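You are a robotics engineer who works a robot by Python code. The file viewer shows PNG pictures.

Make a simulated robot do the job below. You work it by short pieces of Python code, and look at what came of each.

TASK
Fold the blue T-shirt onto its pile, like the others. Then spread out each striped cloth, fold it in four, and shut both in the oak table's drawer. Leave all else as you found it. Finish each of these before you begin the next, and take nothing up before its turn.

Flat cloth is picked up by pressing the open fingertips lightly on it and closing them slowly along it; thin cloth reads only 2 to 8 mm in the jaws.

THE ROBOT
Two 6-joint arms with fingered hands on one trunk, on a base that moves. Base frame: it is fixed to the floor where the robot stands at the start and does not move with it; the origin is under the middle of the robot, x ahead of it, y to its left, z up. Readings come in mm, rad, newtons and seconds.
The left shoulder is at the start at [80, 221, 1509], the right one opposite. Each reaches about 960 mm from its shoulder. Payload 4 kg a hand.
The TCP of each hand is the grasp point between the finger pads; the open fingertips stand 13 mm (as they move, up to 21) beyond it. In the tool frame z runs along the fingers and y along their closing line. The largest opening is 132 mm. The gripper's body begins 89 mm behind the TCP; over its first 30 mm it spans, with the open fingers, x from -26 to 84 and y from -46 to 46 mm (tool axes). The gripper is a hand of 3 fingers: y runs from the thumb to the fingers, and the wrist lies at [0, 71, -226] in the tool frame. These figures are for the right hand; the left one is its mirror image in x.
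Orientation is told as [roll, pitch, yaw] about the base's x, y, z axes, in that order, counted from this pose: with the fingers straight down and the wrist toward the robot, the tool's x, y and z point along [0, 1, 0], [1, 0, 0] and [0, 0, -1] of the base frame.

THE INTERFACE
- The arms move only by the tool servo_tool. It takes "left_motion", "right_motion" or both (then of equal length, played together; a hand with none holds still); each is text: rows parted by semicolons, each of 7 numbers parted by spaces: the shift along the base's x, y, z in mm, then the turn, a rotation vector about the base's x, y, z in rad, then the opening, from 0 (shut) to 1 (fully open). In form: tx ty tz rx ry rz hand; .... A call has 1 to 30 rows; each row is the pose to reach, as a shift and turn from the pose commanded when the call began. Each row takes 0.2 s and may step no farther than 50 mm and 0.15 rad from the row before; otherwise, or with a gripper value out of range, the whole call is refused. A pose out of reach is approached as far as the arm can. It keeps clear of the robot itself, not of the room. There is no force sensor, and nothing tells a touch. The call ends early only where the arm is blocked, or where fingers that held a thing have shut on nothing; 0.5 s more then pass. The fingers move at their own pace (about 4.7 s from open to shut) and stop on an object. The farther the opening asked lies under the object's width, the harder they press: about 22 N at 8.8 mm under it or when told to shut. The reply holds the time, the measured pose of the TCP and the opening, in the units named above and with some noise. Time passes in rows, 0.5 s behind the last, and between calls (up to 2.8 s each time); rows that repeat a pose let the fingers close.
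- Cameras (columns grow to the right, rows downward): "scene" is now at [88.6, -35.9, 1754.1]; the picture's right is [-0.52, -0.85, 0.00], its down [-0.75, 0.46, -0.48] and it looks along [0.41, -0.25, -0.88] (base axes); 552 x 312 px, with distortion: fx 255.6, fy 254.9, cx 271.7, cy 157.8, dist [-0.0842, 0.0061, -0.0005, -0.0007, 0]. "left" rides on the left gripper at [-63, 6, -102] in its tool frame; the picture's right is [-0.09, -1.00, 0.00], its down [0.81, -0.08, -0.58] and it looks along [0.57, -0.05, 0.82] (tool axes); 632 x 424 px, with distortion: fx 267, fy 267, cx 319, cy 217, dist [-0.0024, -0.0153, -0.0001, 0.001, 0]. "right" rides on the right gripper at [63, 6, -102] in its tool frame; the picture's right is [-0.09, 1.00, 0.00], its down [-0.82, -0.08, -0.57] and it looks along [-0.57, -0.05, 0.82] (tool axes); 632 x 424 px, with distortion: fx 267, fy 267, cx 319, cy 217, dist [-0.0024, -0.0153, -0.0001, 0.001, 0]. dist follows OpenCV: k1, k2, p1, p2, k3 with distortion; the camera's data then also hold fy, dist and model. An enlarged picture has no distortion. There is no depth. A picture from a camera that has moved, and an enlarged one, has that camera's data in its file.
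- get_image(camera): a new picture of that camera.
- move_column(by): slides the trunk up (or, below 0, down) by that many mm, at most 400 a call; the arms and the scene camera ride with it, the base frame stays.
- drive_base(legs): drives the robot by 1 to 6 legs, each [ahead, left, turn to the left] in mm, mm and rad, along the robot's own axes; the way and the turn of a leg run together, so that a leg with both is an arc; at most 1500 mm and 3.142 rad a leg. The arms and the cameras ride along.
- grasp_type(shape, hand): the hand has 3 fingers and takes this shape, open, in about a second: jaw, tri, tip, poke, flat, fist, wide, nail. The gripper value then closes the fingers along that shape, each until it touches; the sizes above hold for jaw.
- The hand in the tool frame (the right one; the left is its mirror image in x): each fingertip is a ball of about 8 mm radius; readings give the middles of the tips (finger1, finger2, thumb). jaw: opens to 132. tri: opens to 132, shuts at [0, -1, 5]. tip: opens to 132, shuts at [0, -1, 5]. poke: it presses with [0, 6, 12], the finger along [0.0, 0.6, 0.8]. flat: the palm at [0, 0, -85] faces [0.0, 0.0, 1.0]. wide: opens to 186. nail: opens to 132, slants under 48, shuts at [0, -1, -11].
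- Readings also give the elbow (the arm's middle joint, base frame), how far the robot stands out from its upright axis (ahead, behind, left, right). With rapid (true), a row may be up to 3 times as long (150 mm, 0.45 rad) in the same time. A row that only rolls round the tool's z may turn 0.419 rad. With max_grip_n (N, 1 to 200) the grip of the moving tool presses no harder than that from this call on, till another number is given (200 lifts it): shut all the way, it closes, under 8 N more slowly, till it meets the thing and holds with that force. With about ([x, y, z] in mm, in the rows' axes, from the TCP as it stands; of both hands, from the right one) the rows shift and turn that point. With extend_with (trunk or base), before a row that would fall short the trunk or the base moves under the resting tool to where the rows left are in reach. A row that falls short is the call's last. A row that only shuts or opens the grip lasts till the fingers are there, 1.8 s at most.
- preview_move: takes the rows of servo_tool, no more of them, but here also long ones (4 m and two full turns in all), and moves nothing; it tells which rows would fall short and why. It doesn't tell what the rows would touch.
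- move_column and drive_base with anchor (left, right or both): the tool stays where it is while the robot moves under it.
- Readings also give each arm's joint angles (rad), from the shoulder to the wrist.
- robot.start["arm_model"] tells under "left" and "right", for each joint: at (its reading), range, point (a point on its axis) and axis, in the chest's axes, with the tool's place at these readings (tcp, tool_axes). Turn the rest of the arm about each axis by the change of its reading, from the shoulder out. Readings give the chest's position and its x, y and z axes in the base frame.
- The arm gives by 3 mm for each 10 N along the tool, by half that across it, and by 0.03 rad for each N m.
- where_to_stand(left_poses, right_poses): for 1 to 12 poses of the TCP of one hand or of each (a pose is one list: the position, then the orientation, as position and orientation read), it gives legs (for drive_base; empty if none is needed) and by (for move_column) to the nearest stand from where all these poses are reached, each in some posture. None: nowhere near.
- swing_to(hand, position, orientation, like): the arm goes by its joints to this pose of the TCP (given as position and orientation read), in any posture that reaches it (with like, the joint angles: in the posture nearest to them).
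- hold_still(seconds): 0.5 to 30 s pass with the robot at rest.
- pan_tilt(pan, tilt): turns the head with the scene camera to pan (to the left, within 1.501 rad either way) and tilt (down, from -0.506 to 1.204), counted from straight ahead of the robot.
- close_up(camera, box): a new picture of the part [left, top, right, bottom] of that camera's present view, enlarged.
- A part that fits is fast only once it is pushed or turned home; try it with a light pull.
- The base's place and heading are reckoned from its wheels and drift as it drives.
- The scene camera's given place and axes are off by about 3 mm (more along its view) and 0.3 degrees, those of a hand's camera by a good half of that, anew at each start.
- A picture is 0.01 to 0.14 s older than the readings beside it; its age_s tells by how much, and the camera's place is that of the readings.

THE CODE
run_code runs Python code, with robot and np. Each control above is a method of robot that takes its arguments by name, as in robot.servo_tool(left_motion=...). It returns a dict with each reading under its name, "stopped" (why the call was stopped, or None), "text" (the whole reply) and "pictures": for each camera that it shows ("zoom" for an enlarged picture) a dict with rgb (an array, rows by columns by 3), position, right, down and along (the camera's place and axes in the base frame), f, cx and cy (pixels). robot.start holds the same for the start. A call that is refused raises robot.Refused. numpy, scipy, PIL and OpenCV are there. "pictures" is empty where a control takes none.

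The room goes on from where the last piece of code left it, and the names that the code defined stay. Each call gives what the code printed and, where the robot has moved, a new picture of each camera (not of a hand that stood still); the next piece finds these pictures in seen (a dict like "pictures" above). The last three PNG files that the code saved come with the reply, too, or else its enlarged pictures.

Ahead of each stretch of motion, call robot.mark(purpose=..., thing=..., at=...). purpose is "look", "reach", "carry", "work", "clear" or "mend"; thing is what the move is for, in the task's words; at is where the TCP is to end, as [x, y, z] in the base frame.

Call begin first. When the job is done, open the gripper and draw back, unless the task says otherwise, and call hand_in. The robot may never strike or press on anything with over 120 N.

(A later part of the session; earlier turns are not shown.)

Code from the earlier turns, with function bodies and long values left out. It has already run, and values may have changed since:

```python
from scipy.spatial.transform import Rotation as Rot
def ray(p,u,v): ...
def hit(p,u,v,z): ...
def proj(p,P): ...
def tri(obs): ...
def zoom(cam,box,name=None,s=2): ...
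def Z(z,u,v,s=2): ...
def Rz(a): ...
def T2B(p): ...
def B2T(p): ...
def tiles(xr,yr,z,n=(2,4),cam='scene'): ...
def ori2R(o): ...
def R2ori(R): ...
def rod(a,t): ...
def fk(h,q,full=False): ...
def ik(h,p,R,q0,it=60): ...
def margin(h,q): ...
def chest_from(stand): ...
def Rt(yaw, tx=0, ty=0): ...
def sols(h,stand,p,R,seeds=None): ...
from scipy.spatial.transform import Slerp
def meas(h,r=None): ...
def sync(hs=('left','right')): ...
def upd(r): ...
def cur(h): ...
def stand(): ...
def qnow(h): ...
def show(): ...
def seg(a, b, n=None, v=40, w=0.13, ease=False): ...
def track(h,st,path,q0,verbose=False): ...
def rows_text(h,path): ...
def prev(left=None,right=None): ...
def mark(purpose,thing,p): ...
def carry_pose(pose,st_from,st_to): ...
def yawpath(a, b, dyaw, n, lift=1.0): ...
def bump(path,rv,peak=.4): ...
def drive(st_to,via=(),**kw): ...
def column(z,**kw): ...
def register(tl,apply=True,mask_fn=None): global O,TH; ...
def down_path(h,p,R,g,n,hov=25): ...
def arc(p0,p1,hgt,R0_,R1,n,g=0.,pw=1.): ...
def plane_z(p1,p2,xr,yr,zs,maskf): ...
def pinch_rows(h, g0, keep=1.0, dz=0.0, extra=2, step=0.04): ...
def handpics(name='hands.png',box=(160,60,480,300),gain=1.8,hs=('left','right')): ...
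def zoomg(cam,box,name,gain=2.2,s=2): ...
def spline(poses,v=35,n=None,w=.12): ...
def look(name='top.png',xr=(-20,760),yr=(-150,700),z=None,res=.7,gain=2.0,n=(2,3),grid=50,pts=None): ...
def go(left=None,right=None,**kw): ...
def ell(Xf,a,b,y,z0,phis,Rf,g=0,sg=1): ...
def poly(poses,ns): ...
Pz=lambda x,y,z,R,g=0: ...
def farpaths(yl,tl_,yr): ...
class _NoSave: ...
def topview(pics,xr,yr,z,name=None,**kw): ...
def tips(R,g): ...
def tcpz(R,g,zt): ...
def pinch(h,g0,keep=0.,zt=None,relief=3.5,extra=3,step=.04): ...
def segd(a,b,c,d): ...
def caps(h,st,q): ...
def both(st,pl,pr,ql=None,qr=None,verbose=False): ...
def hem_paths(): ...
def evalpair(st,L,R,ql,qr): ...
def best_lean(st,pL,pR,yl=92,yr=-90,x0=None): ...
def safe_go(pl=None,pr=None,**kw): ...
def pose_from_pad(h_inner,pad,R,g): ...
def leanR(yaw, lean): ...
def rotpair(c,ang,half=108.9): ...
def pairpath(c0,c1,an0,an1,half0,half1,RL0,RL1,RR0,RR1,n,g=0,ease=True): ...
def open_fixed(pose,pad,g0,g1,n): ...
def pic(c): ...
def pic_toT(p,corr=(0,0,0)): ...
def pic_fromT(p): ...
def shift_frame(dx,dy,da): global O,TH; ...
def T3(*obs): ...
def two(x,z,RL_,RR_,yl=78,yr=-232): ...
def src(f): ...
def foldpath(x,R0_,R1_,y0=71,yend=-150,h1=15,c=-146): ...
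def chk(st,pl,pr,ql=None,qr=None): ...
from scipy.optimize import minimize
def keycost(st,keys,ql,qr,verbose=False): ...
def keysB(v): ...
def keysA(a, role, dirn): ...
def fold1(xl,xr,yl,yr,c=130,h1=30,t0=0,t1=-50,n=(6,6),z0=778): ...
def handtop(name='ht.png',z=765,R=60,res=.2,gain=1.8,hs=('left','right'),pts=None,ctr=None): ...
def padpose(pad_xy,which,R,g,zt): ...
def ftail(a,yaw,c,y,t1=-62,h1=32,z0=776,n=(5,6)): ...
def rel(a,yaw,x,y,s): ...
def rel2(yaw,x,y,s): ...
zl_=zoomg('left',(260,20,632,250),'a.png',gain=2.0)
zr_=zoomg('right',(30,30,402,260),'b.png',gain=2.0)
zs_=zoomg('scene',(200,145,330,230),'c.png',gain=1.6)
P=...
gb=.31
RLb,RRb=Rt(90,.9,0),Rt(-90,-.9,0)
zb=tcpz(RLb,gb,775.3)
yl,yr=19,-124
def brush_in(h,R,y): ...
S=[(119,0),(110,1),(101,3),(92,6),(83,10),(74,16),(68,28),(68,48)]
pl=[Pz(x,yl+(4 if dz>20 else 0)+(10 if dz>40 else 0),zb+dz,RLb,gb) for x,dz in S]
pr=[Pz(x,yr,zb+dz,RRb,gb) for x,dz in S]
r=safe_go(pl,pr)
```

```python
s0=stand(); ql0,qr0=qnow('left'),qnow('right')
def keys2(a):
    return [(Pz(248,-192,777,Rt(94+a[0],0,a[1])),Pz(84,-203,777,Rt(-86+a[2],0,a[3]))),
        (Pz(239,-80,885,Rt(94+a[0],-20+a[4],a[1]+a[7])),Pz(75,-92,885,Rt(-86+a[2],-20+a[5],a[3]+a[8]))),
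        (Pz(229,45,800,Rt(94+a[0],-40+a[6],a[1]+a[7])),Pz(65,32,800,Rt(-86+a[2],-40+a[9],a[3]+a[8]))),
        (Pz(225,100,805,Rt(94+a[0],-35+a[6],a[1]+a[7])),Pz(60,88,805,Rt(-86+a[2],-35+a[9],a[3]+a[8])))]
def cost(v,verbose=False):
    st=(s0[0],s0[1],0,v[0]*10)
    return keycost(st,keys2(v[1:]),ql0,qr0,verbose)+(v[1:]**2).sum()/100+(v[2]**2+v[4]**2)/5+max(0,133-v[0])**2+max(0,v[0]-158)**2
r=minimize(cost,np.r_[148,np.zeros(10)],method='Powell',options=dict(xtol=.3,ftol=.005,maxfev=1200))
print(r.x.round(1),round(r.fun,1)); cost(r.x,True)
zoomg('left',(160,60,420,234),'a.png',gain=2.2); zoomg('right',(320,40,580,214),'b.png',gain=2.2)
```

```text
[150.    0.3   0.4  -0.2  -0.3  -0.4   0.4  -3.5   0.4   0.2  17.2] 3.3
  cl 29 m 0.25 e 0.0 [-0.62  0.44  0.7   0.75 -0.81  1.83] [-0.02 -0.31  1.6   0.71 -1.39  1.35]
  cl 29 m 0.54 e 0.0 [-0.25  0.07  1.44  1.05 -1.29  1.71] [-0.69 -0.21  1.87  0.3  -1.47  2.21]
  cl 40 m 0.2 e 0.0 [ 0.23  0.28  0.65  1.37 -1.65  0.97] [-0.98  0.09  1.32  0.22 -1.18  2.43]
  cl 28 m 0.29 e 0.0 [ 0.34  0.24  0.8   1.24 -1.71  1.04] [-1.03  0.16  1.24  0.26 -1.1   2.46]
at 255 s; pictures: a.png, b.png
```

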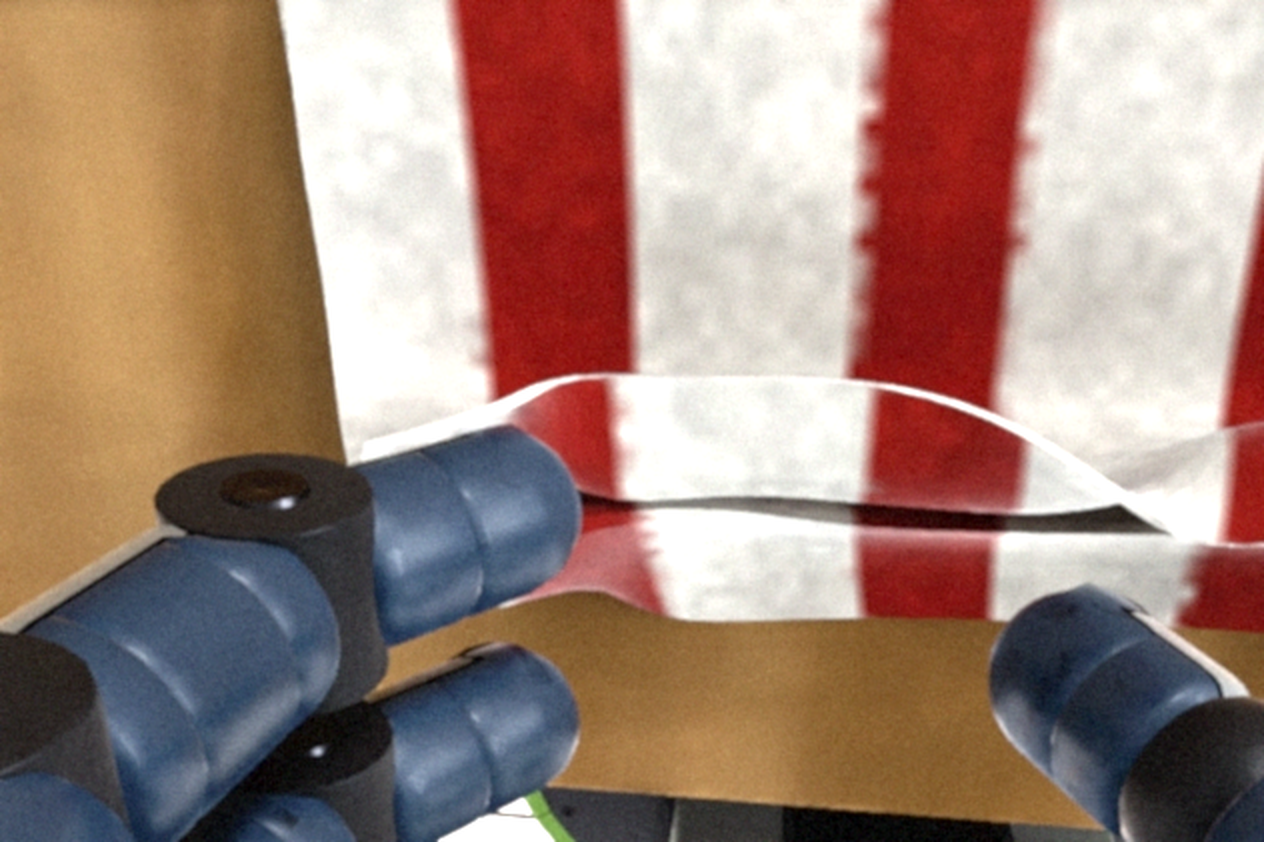

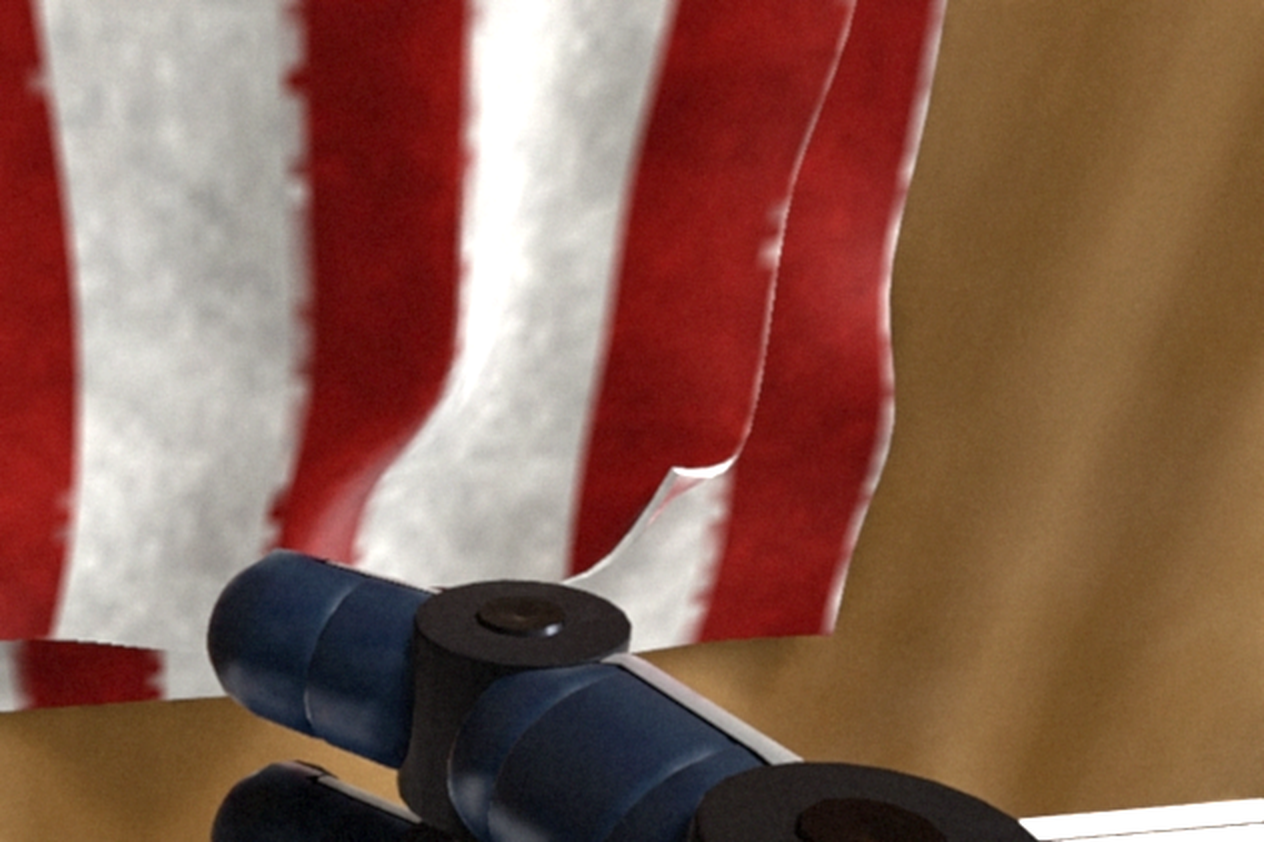

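```python
def keys2(a):
    xf,xn=240,98
    return [(Pz(xf,-59,777,Rt(94+a[0],0,a[1])),Pz(xn,-70,777,Rt(-86+a[2],0,a[3]))),
        (Pz(xf+5,-235,965,Rt(92+a[0],a[4],a[1]+a[7])),Pz(xn+5,-240,965,Rt(-88+a[2],a[5],a[3]+a[8]))),
        (Pz(xf+5,-140,870,Rt(90+a[0],-22+a[4]/2,a[1]+a[7])),Pz(xn+5,-140,870,Rt(-90+a[2],-22+a[5]/2,a[3]+a[8]))),
        (Pz(xf+5,-65,790,Rt(90+a[0],-45+a[6],a[1]+a[7])),Pz(xn+5,-65,790,Rt(-90+a[2],-45+a[9],a[3]+a[8]))),
        (Pz(xf+5,0,800,Rt(90+a[0],-40+a[6],a[1]+a[7])),Pz(xn+5,0,800,Rt(-90+a[2],-40+a[9],a[3]+a[8])))]
for zc in (1400,1450,1500,1540):
    def cost(v,verbose=False):
        st=(s0[0],s0[1],0,zc)
        return keycost(st,keys2(v),ql0,qr0,verbose)+(v**2).sum()/100+(v[1]**2+v[3]**2)/3
    r=minimize(cost,np.zeros(10),method='Powell',options=dict(xtol=.3,ftol=.005,maxfev=700))
    print(zc,r.x.round(1),round(r.fun,1)); cost(r.x,True)
```

```text
1400 [  0.2   1.8  -1.5  -5.6   0.  -10.6  -2.1   1.4  -4.3  14.4] 54.2
  cl 20 m 0.67 e 0.0 [-0.37  0.12  1.47  0.65 -1.34  1.95] [-0.53 -0.29  1.89  0.6  -1.22  1.92]
  cl 30 m 0.07 e 0.0 [-0.68  0.46  1.55  0.54 -1.54  2.42] [-0.04 -0.32  2.5   0.55 -1.94  1.81]
  cl 30 m 0.39 e 0.0 [-0.36  0.16  1.57  1.03 -1.37  1.93] [-0.69 -0.25  2.14  0.07 -1.61  2.23]
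  cl 38 m 0.47 e 0.0 [-0.04  0.16  1.08  1.53 -1.54  1.3 ] [-0.89 -0.1   1.76 -0.03 -1.42  2.42]
  cl 28 m 0.35 e 0.0 [ 0.1   0.13  1.21  1.41 -1.66  1.38] [-0.96 -0.01  1.71  0.01 -1.39  2.5 ]
1450 [  0.5   1.3 -18.6  -1.5  -0.3   0.3  -2.3   3.9  -1.2  13.2] 9.3
  cl 22 m 0.8 e 0.0 [-0.37  0.14  1.3   0.68 -1.21  1.85] [-0.55 -0.28  1.73  0.56 -0.97  2.16]
  cl 30 m 0.22 e 0.0 [-0.66  0.43  1.43  0.57 -1.44  2.36] [ 0.14 -0.37  2.35  0.71 -1.75  1.93]
  cl 30 m 0.53 e 0.0 [-0.35  0.18  1.4   1.07 -1.31  1.82] [-0.62 -0.28  2.03  0.09 -1.38  2.45]
  cl 40 m 0.27 e 0.0 [-0.04  0.29  0.72  1.53 -1.54  1.1 ] [-0.89 -0.06  1.57 -0.12 -1.26  2.73]
  cl 29 m 0.2 e 0.0 [ 0.1   0.23  0.92  1.39 -1.64  1.22] [-0.96  0.03  1.51 -0.09 -1.24  2.8 ]
1500 [  0.8   1.3 -17.   -1.7  -0.9   1.1   8.    1.1  -3.5  14.1] 10.3
  cl 21 m 0.64 e 0.0 [-0.37  0.19  1.09  0.73 -1.07  1.74] [-0.54 -0.24  1.55  0.63 -0.87  2.02]
  cl 30 m 0.34 e 0.0 [-0.67  0.39  1.36  0.56 -1.3   2.28] [ 0.16 -0.42  2.23  0.73 -1.62  1.75]
  cl 29 m 0.59 e 0.0 [-0.36  0.17  1.25  1.11 -1.21  1.65] [-0.63 -0.3   1.9   0.09 -1.2   2.41]
  cl 32 m 0.2 e 0.0 [-0.09  0.31  0.65  1.43 -1.38  1.03] [-0.9  -0.05  1.41 -0.14 -1.08  2.73]
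  cl 29 m 0.2 e 0.0 [ 0.04  0.22  0.87  1.27 -1.48  1.15] [-0.97  0.04  1.36 -0.11 -1.05  2.8 ]
1540 [  1.8  -0.  -18.1  -2.4   0.4  -0.2   0.1  -0.   -6.9  18.9] 690.7
  cl 21 m 0.43 e 0.0 [-0.37  0.24  0.88  0.79 -0.93  1.62] [-0.55 -0.2   1.38  0.7  -0.74  1.94]
  cl 33 m 0.42 e 0.0 [-0.7   0.37  1.27  0.52 -1.18  2.24] [ 0.14 -0.48  2.14  0.72 -1.43  1.63]
  cl 34 m 0.54 e 0.0 [-0.37  0.19  1.12  1.15 -1.1   1.52] [-0.68 -0.32  1.78  0.02 -1.01  2.46]
  cl 25 m -0.35 e 35.3 [-0.05  0.51  0.1   1.58 -1.45  0.63] [-0.9  -0.08  1.31 -0.17 -0.85  2.77]
  cl 31 m 0.16 e 25.6 [ 0.09  0.29  0.61  1.39 -1.5   0.91] [-0.98  0.01  1.26 -0.15 -0.82  2.85]
at 255 s; pictures: none, as the robot has not moved
```

```python
g0=.36; RL=Rt(94,.8,0); RR=Rt(-88,-.8,0)
mark('reach','red striped cloth',(240,-59,777))
column(1465); 
a,b=cur('left'),cur('right')
pl=spline([a,Pz(190,15,920,RL,g0),Pz(240,-48,860,RL,g0),Pz(240,-59,812,RL,g0)],n=9)
pr=spline([b,Pz(80,-115,910,RR,g0),Pz(96,-80,855,RR,g0),Pz(98,-70,812,RR,g0)],n=9)
both(stand(),pl,pr,qnow('left'),qnow('right'))
r=safe_go(pl,pr)
if r: print(r['stopped']); show()
handtop(R=80,res=.27)
look(xr=(0,400),yr=(-300,180),res=.5)
```

```text
left err 0.0 margin [1.48 0.87 0.35 2.2  0.31 1.01] |q6|min 1.25 dq 0.12 elbow z 1086 elbow |y| behind None
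   right err 0.0 margin [1.37 0.8  0.34 2.22 0.41 0.97] |q6|min 1.25 dq 0.06 elbow z 1090 elbow |y| behind None
   clear 6 at 8 of 9
None
left meas [240.7 -59.5 812.1] cmd [240. -59. 812.] z [-0.    0.02 -1.  ] yaw 94 w 46.2 q [-0.39  0.11  1.41  0.64 -1.25  1.9 ] tips [[-11.6, 31.8, 5.4], [12.4, 32.4, 4.6], [-0.3, -33.5, 4.1]]
right meas [ 98.5 -70.1 812.7] cmd [ 98. -70. 812.] z [ 0.   -0.02 -1.  ] yaw -88 w 45.9 q [-0.51 -0.24  1.78  0.63 -1.24  1.93] tips [[12.0, 32.2, 6.3], [-12.5, 31.2, 4.7], [0.1, -32.8, 5.0]]
stand [-231.41  -58.35    0.   1463.  ] t 259.0
at 259 s; pictures: scene, right, left, ht.png, top.png
```

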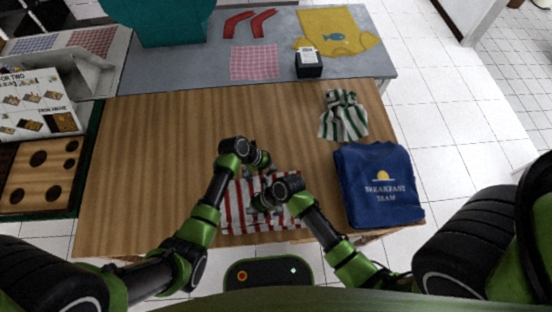

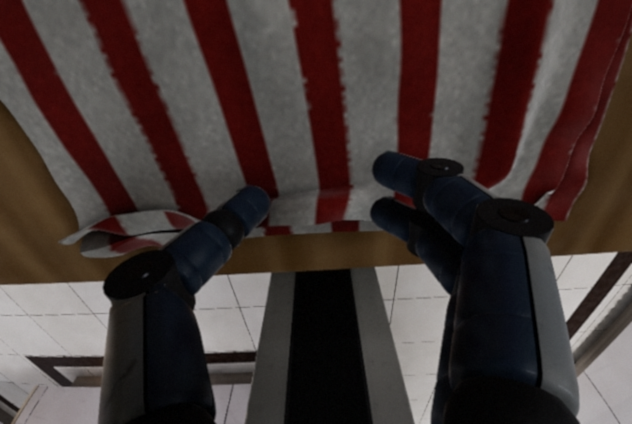

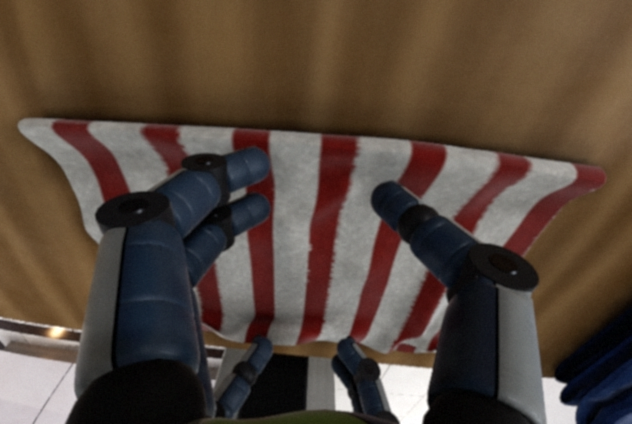

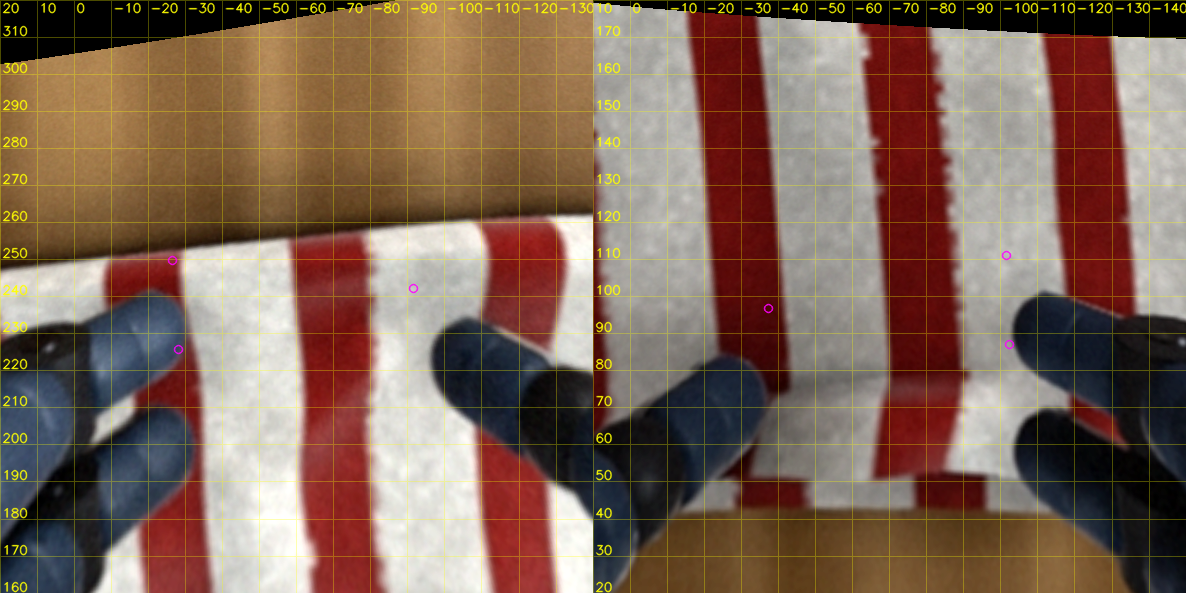

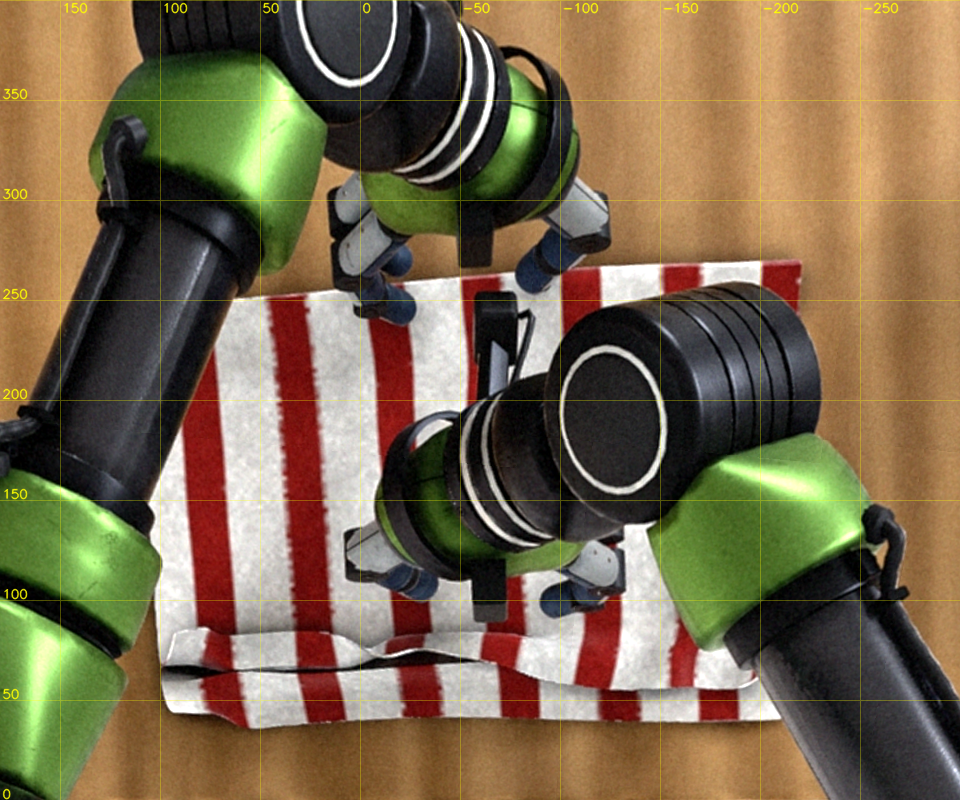

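```python
zl=tcpz(RL,g0,768.8); zr=tcpz(RR,g0,768.8)
pl=down_path('left',(240,-59.5,zl),RL,g0,4); pr=down_path('right',(97,-70.5,zr),RR,g0,4)
r=safe_go(pl,pr); show()
PL=pinch('left',g0,keep=0,relief=4.5); PR=pinch('right',g0,keep=0,relief=4.5)
r=go(PL[:5],PR[:5],max_grip_n=18); print(r['stopped']); show()
handpics(box=(160,90,480,310))
```

```text
left meas [240.2 -60.5 775.9] cmd [240.  -59.5 773.4] z [ 0.    0.01 -1.  ] yaw 94 w 46.6 q [-0.39  0.14  1.27  0.67 -1.15  1.82] tips [[-11.8, 31.8, 5.3], [12.4, 32.4, 4.6], [-0.1, -32.3, 4.0]]
right meas [ 97.5 -70.8 776.3] cmd [ 97.  -70.5 773.4] z [ 0.01 -0.01 -1.  ] yaw -88 w 45.9 q [-0.5  -0.22  1.65  0.66 -1.16  1.85] tips [[12.0, 32.2, 6.3], [-12.5, 31.2, 4.7], [0.1, -33.1, 3.6]]
stand [-232.99  -58.43    0.   1463.2 ] t 260.3
None
left meas [240.9 -59.9 774.8] cmd [240.  -59.5 773.4] z [-0.    0.02 -1.  ] yaw 94 w 16.6 q [-0.39  0.14  1.26  0.67 -1.16  1.83] tips [[-11.8, 12.9, 3.8], [11.9, 13.6, 4.0], [-0.3, -13.0, 2.2]]
right meas [ 97.6 -71.1 774.5] cmd [ 97.  -70.5 773.3] z [ 0.01 -0.02 -1.  ] yaw -88 w 16.3 q [-0.51 -0.22  1.65  0.66 -1.16  1.86] tips [[12.4, 12.8, 3.5], [-12.4, 12.8, 4.0], [-0.3, -12.0, 2.1]]
stand [-231.82  -58.41    0.   1463.1 ] t 262.3
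at 262 s; pictures: scene, right, left, hands.png
```

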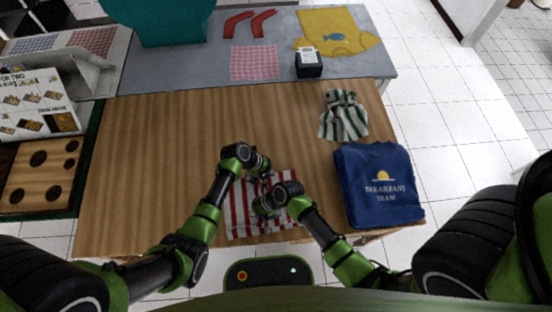

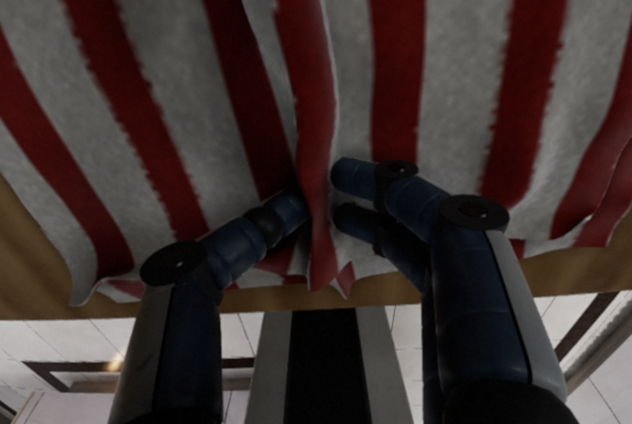

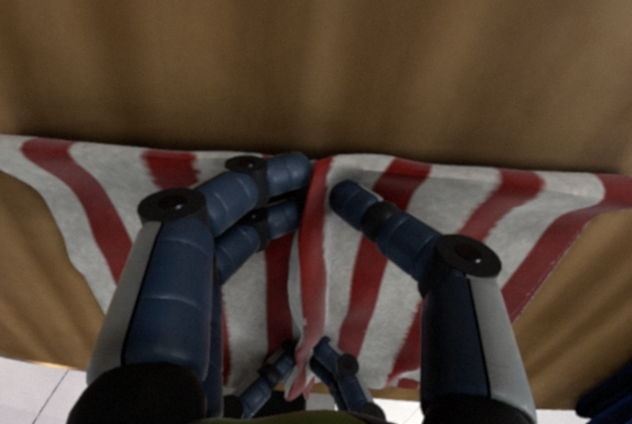

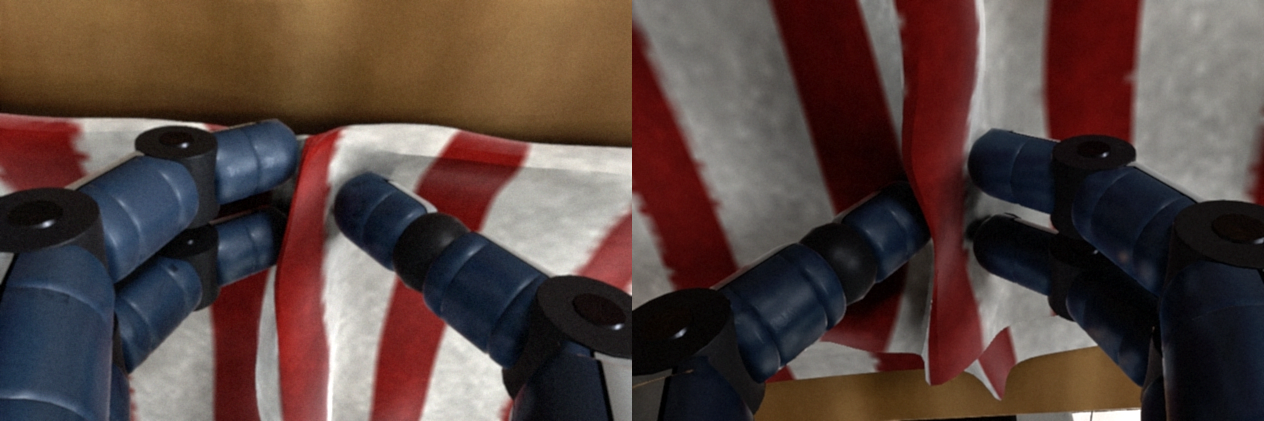

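```python
r=go(PL[5:],PR[5:],max_grip_n=18); print(r['stopped']); show()
mark('work','red striped cloth',(245,-65,790))
a,b=cur('left'),cur('right')
pl=seg(a,Pz(242,-95,822,Rt(93.5,0,0)),3); pr=seg(b,Pz(98,-105,822,Rt(-89,0,0)),3)
r=safe_go(pl,pr); print(r['stopped']); show()
handpics(box=(100,60,540,380))
```

```text
None
left meas [240.3 -60.  779. ] cmd [240.  -59.5 778. ] z [-0.    0.02 -1.  ] yaw 94 w 7.8 q [-0.39  0.13  1.28  0.66 -1.17  1.84] tips [[-12.0, 8.0, 2.9], [12.1, 7.9, 3.1], [0.3, -7.5, 1.5]]
right meas [ 97.3 -71.2 778.9] cmd [ 97.  -70.5 778. ] z [ 0.   -0.02 -1.  ] yaw -88 w 9.6 q [-0.51 -0.23  1.66  0.65 -1.17  1.87] tips [[12.1, 8.6, 4.7], [-12.4, 7.9, 3.1], [0.0, -8.3, 1.8]]
stand [-231.69  -58.46    0.   1463.  ] t 264.6
None
left meas [241.8 -95.9 822.9] cmd [242. -95. 822.] z [-0.01  0.   -1.  ] yaw 94 w 7.8 q [-0.45  0.15  1.39  0.64 -1.23  1.96] tips [[-12.0, 8.0, 2.9], [12.1, 7.9, 3.1], [-0.3, -6.4, 2.2]]
right meas [  98.8 -105.9  822.7] cmd [  98. -105.  822.] z [-0.  0. -1.] yaw -89 w 9.2 q [-0.38 -0.29  1.84  0.67 -1.32  1.84] tips [[12.1, 8.6, 4.7], [-12.4, 7.9, 3.1], [-0.1, -7.0, 0.9]]
stand [-231.68  -58.78    0.   1463.  ] t 265.7
at 266 s; pictures: scene, right, left, hands.png
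```

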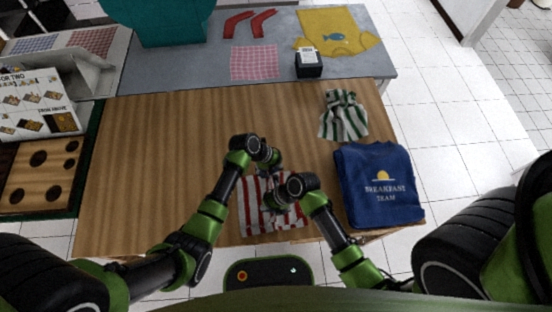

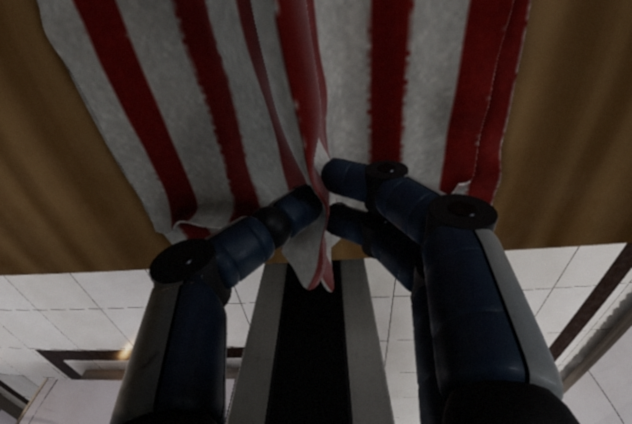

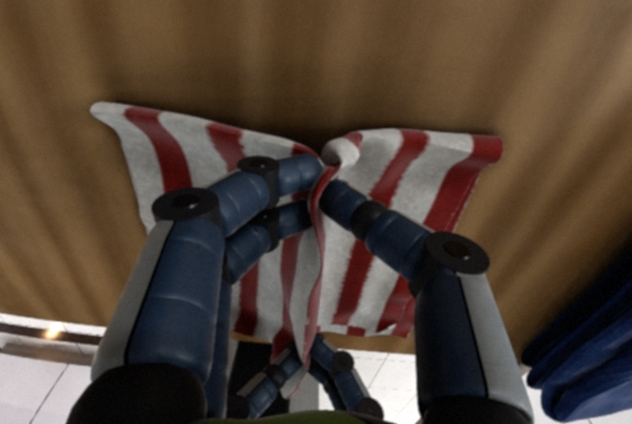

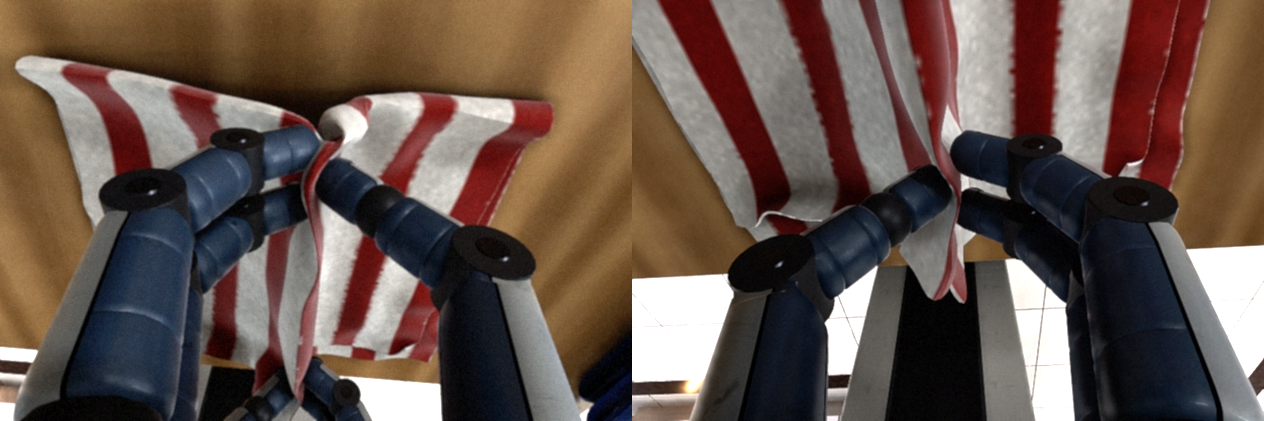

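```python
a,b=cur('left'),cur('right')
pl=spline([a,Pz(248,-190,905,Rt(92,0,0)),Pz(252,-238,948,Rt(90,0,0))],n=7); pr=spline([b,Pz(104,-194,905,Rt(-94,0,0)),Pz(108,-238,948,Rt(-98,0,0))],n=7)
both(stand(),pl,pr,qnow('left'),qnow('right'))
r=safe_go(pl,pr); print(r['stopped']); show()
handpics(box=(100,60,540,380))
zs_=zoomg('scene',(230,120,360,230),'c.png',gain=1.8)
```

```text
left err 0.0 margin [1.18 1.33 1.14 2.24 0.66 0.75] |q6|min 1.24 dq 0.05 elbow z 1101 elbow |y| behind None
   right err 0.0 margin [1.55 0.81 0.34 2.14 0.19 1.17] |q6|min 1.39 dq 0.07 elbow z 1095 elbow |y| behind None
   clear 9 at 0 of 7
None
left meas [ 252.5 -238.2  948.6] cmd [ 252. -238.  948.] z [-0.  0. -1.] yaw 90 w 7.4 q [-0.69  0.4   1.4   0.54 -1.35  2.26] tips [[-12.0, 8.0, 2.9], [12.1, 7.9, 3.1], [-0.3, -6.4, 2.2]]
right meas [ 108.4 -238.9  948.8] cmd [ 108. -238.  948.] z [ 0. -0. -1.] yaw -98 w 9.2 q [ 0.12 -0.33  2.24  0.72 -1.81  1.81] tips [[12.1, 8.6, 4.7], [-12.4, 7.9, 3.1], [-0.1, -7.0, 0.9]]
stand [-231.43  -59.43    0.   1463.  ] t 268.4
at 269 s; pictures: scene, right, left, hands.png, c.png
```

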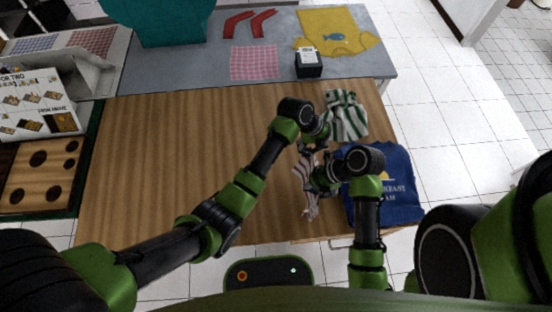

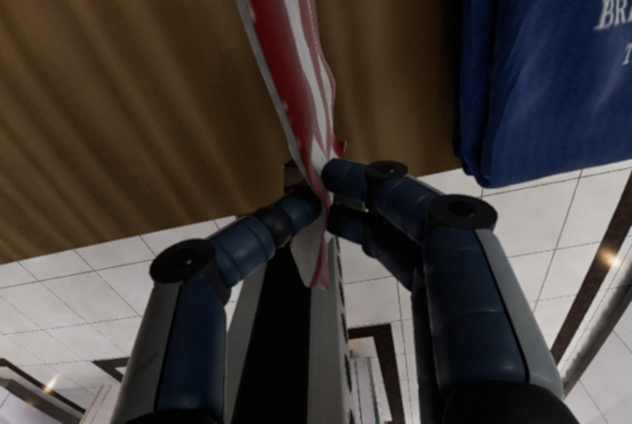

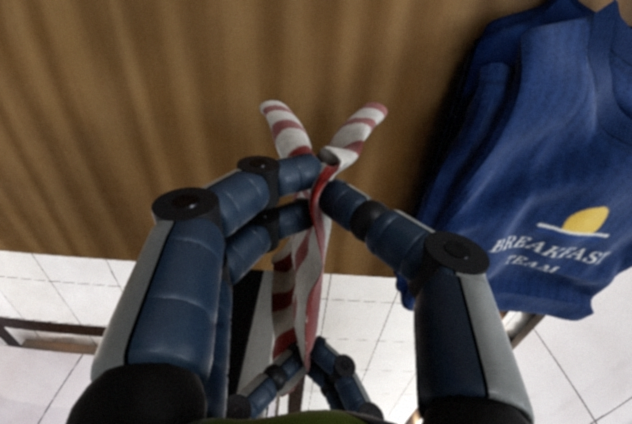

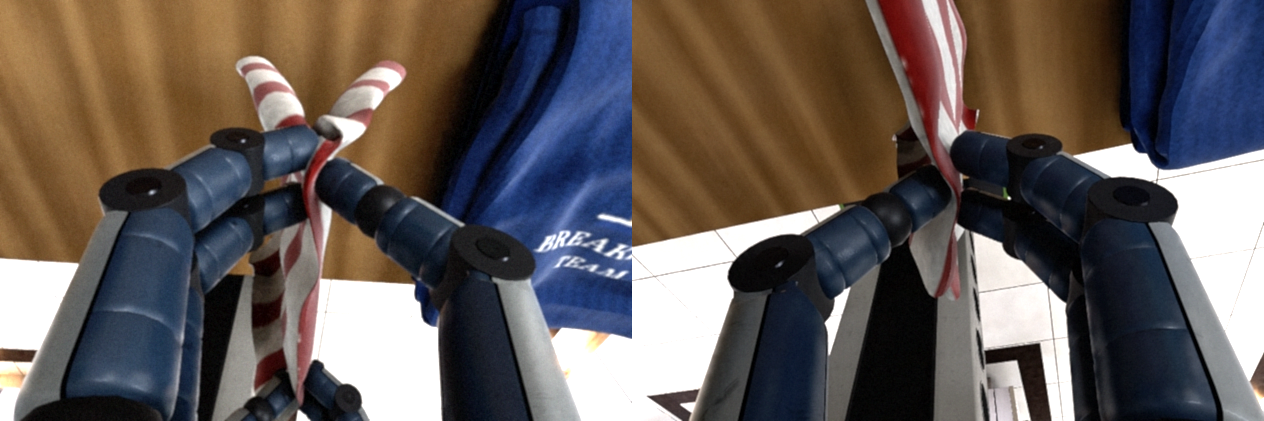

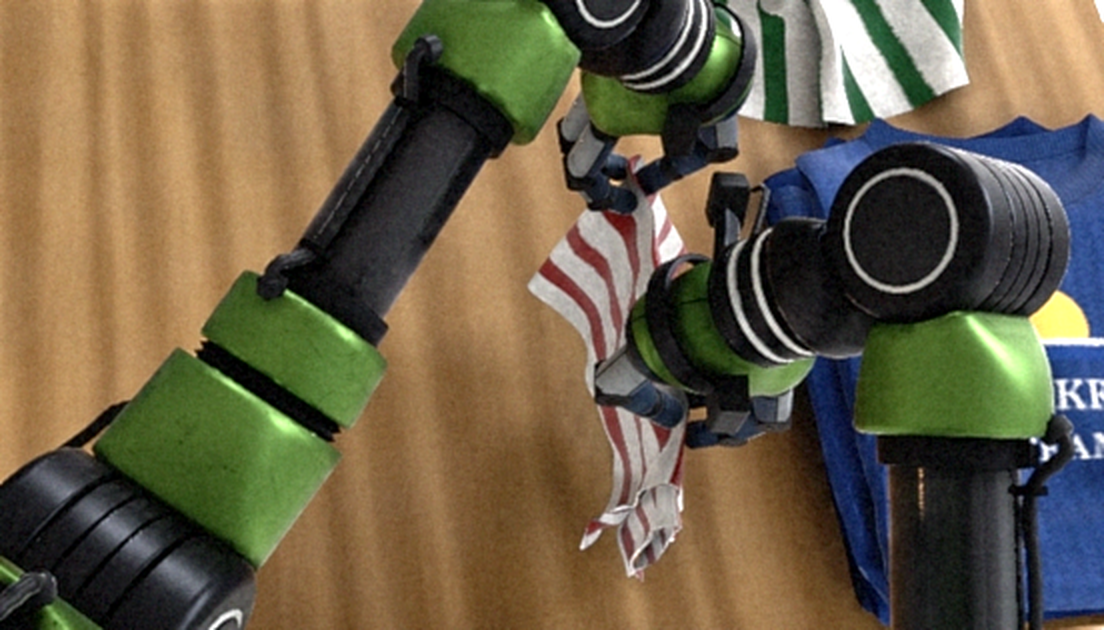

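```python
def lay(h,S,x,yaw,k,ty=0):
    return [Pz(x,y,z,Rt(yaw,t*k,ty)) for y,z,t in S]
S=[(-238,940,-7),(-237,932,-14),(-232,924,-20),(-220,916,-25),(-203,908,-28),(-184,899,-30),(-165,888,-32),(-148,874,-34)]
pl=lay('left',S,252,90,1); pr=lay('right',S,107,-98,.85)
both(stand(),pl,pr,qnow('left'),qnow('right'))
S2=[(-130,855,-36),(-110,834,-39),(-90,813,-42),(-72,794,-44)]
both(stand(),lay('left',S2,252,90,1),lay('right',S2,107,-98,.8),qnow('left'),qnow('right'))
r=safe_go(pl,pr); 
if r: print(r['stopped']); show()
handpics(box=(100,30,540,380))
zs_=zoomg('scene',(220,120,350,240),'c.png',gain=1.8)
```

```text
left err 0.0 margin [1.22 1.29 1.14 1.55 0.73 0.82] |q6|min 1.15 dq 0.14 elbow z 1097 elbow |y| behind None
   right err 0.0 margin [1.25 0.82 0.33 2.26 0.24 0.69] |q6|min 1.55 dq 0.12 elbow z 1088 elbow |y| behind None
   clear 12 at 0 of 8
   left err 0.0 margin [1.61 1.29 0.77 1.35 0.55 1.56] |q6|min 1.29 dq 0.16 elbow z 1097 elbow |y| behind None
   right err 0.0 margin [1.03 0.98 0.72 2.77 0.52 0.48] |q6|min 1.36 dq 0.13 elbow z 1087 elbow |y| behind None
   clear 15 at 0 of 4
None
left meas [ 252.7 -147.8  875. ] cmd [ 252. -148.  874.] z [-0.01 -0.56 -0.83] yaw 90 w 7.0 q [-0.3   0.14  1.32  1.31 -1.25  1.55] tips [[-12.7, 8.0, 4.0], [12.1, 7.9, 3.1], [-0.3, -6.4, 2.2]]
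right meas [ 107.7 -147.   875. ] cmd [ 107. -148.  874.] z [-0.   -0.48 -0.88] yaw -99 w 9.2 q [-0.62 -0.2   1.94  0.1  -1.55  2.32] tips [[12.1, 8.6, 4.7], [-12.4, 7.9, 3.1], [-0.1, -7.0, 0.9]]
stand [-231.36  -58.23    0.   1463.  ] t 271.6
at 272 s; pictures: scene, right, left, hands.png, c.png
```

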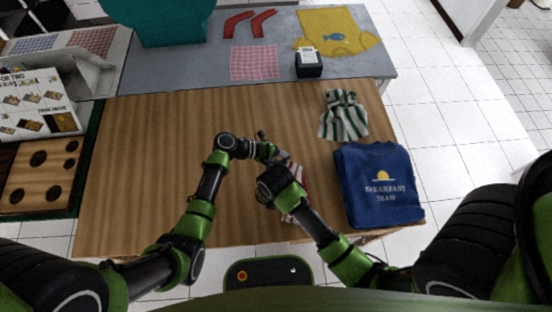

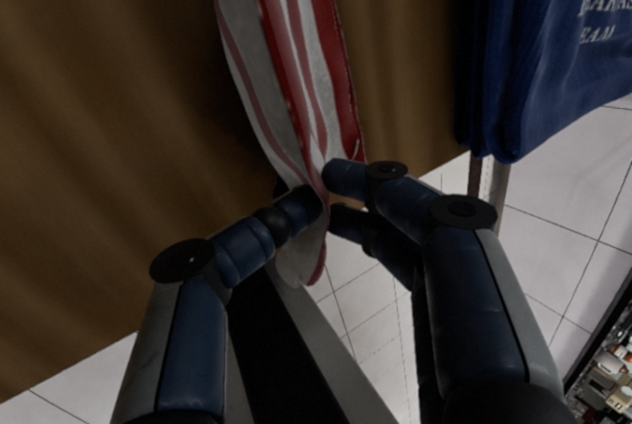

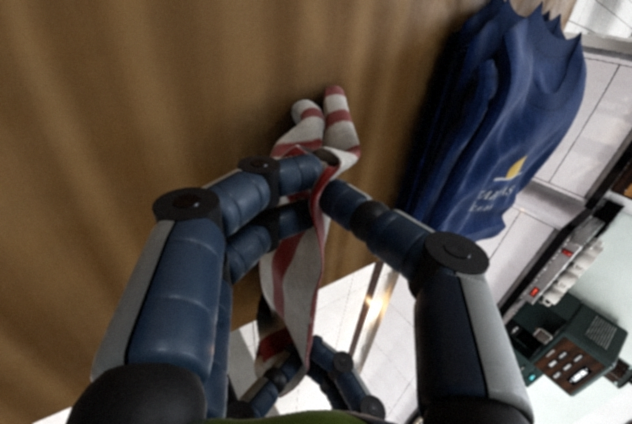

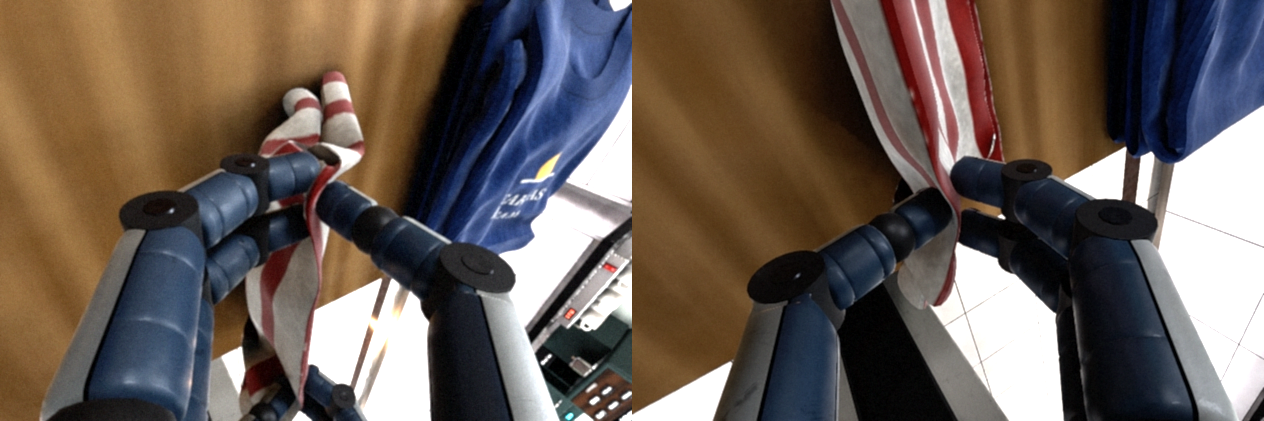

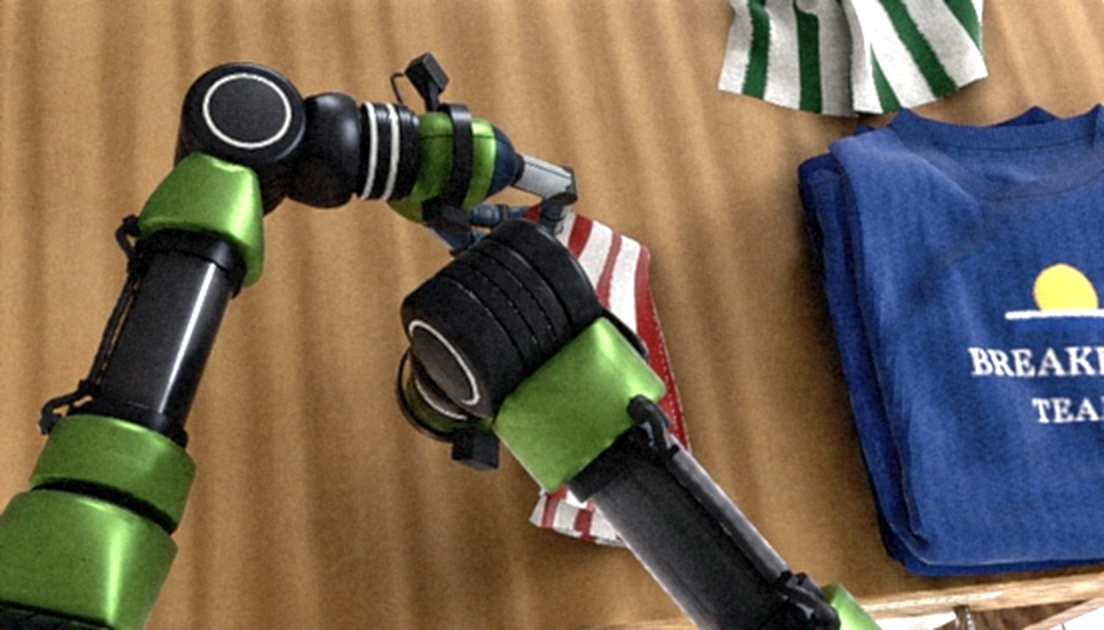

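```python
zoomg('left',(240,70,400,178),'a.png',gain=2.4)
```

```text
at 272 s; pictures: a.png
```

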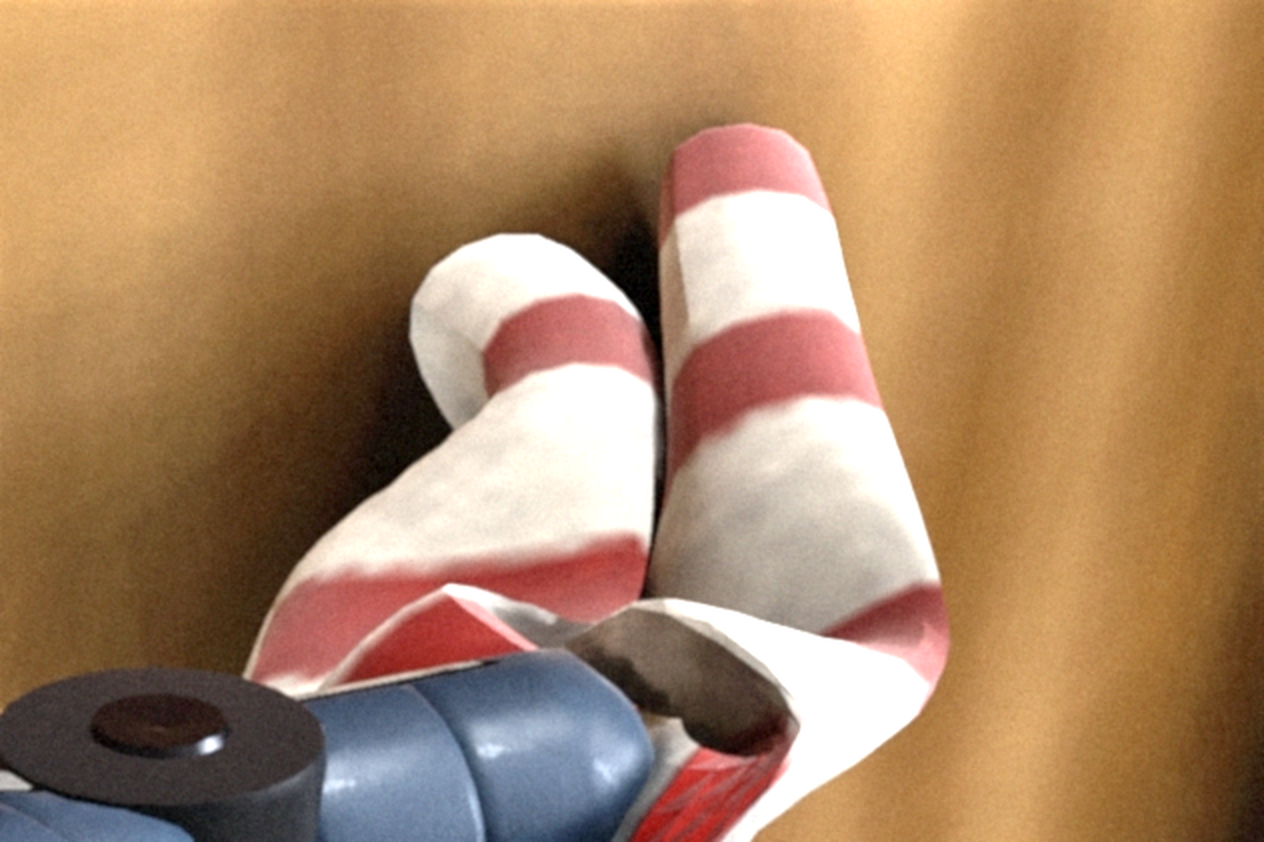

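```python
zl_=zoomg('left',(240,70,400,178),'a.png',gain=2.4)
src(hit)
for nm,(u,v),zs in [('top tip',(745,125),(763,775)),('low end far',(520,235),(763,775,790)),('low left',(412,320),(763,775,790)),('low left2',(450,425),(763,775,790)),('low s2',(570,330),(780,800,820))]:
    print(nm,[B2T(hit(*Z(zl_,u,v),z)).round().tolist() for z in zs])
print(B2T(np.array(zl_['position'])).round())
zoomg('right',(200,0,420,300),'b.png',gain=3.2)
```

```text
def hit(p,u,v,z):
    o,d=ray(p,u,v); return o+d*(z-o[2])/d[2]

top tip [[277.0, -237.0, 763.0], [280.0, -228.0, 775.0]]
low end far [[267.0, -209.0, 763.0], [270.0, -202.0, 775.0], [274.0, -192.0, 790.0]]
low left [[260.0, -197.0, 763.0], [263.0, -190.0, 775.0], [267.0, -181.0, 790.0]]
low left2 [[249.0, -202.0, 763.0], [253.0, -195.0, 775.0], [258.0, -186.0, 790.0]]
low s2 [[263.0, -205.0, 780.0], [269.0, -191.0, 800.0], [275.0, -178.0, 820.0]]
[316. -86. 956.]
at 272 s; pictures: a.png, b.png
```

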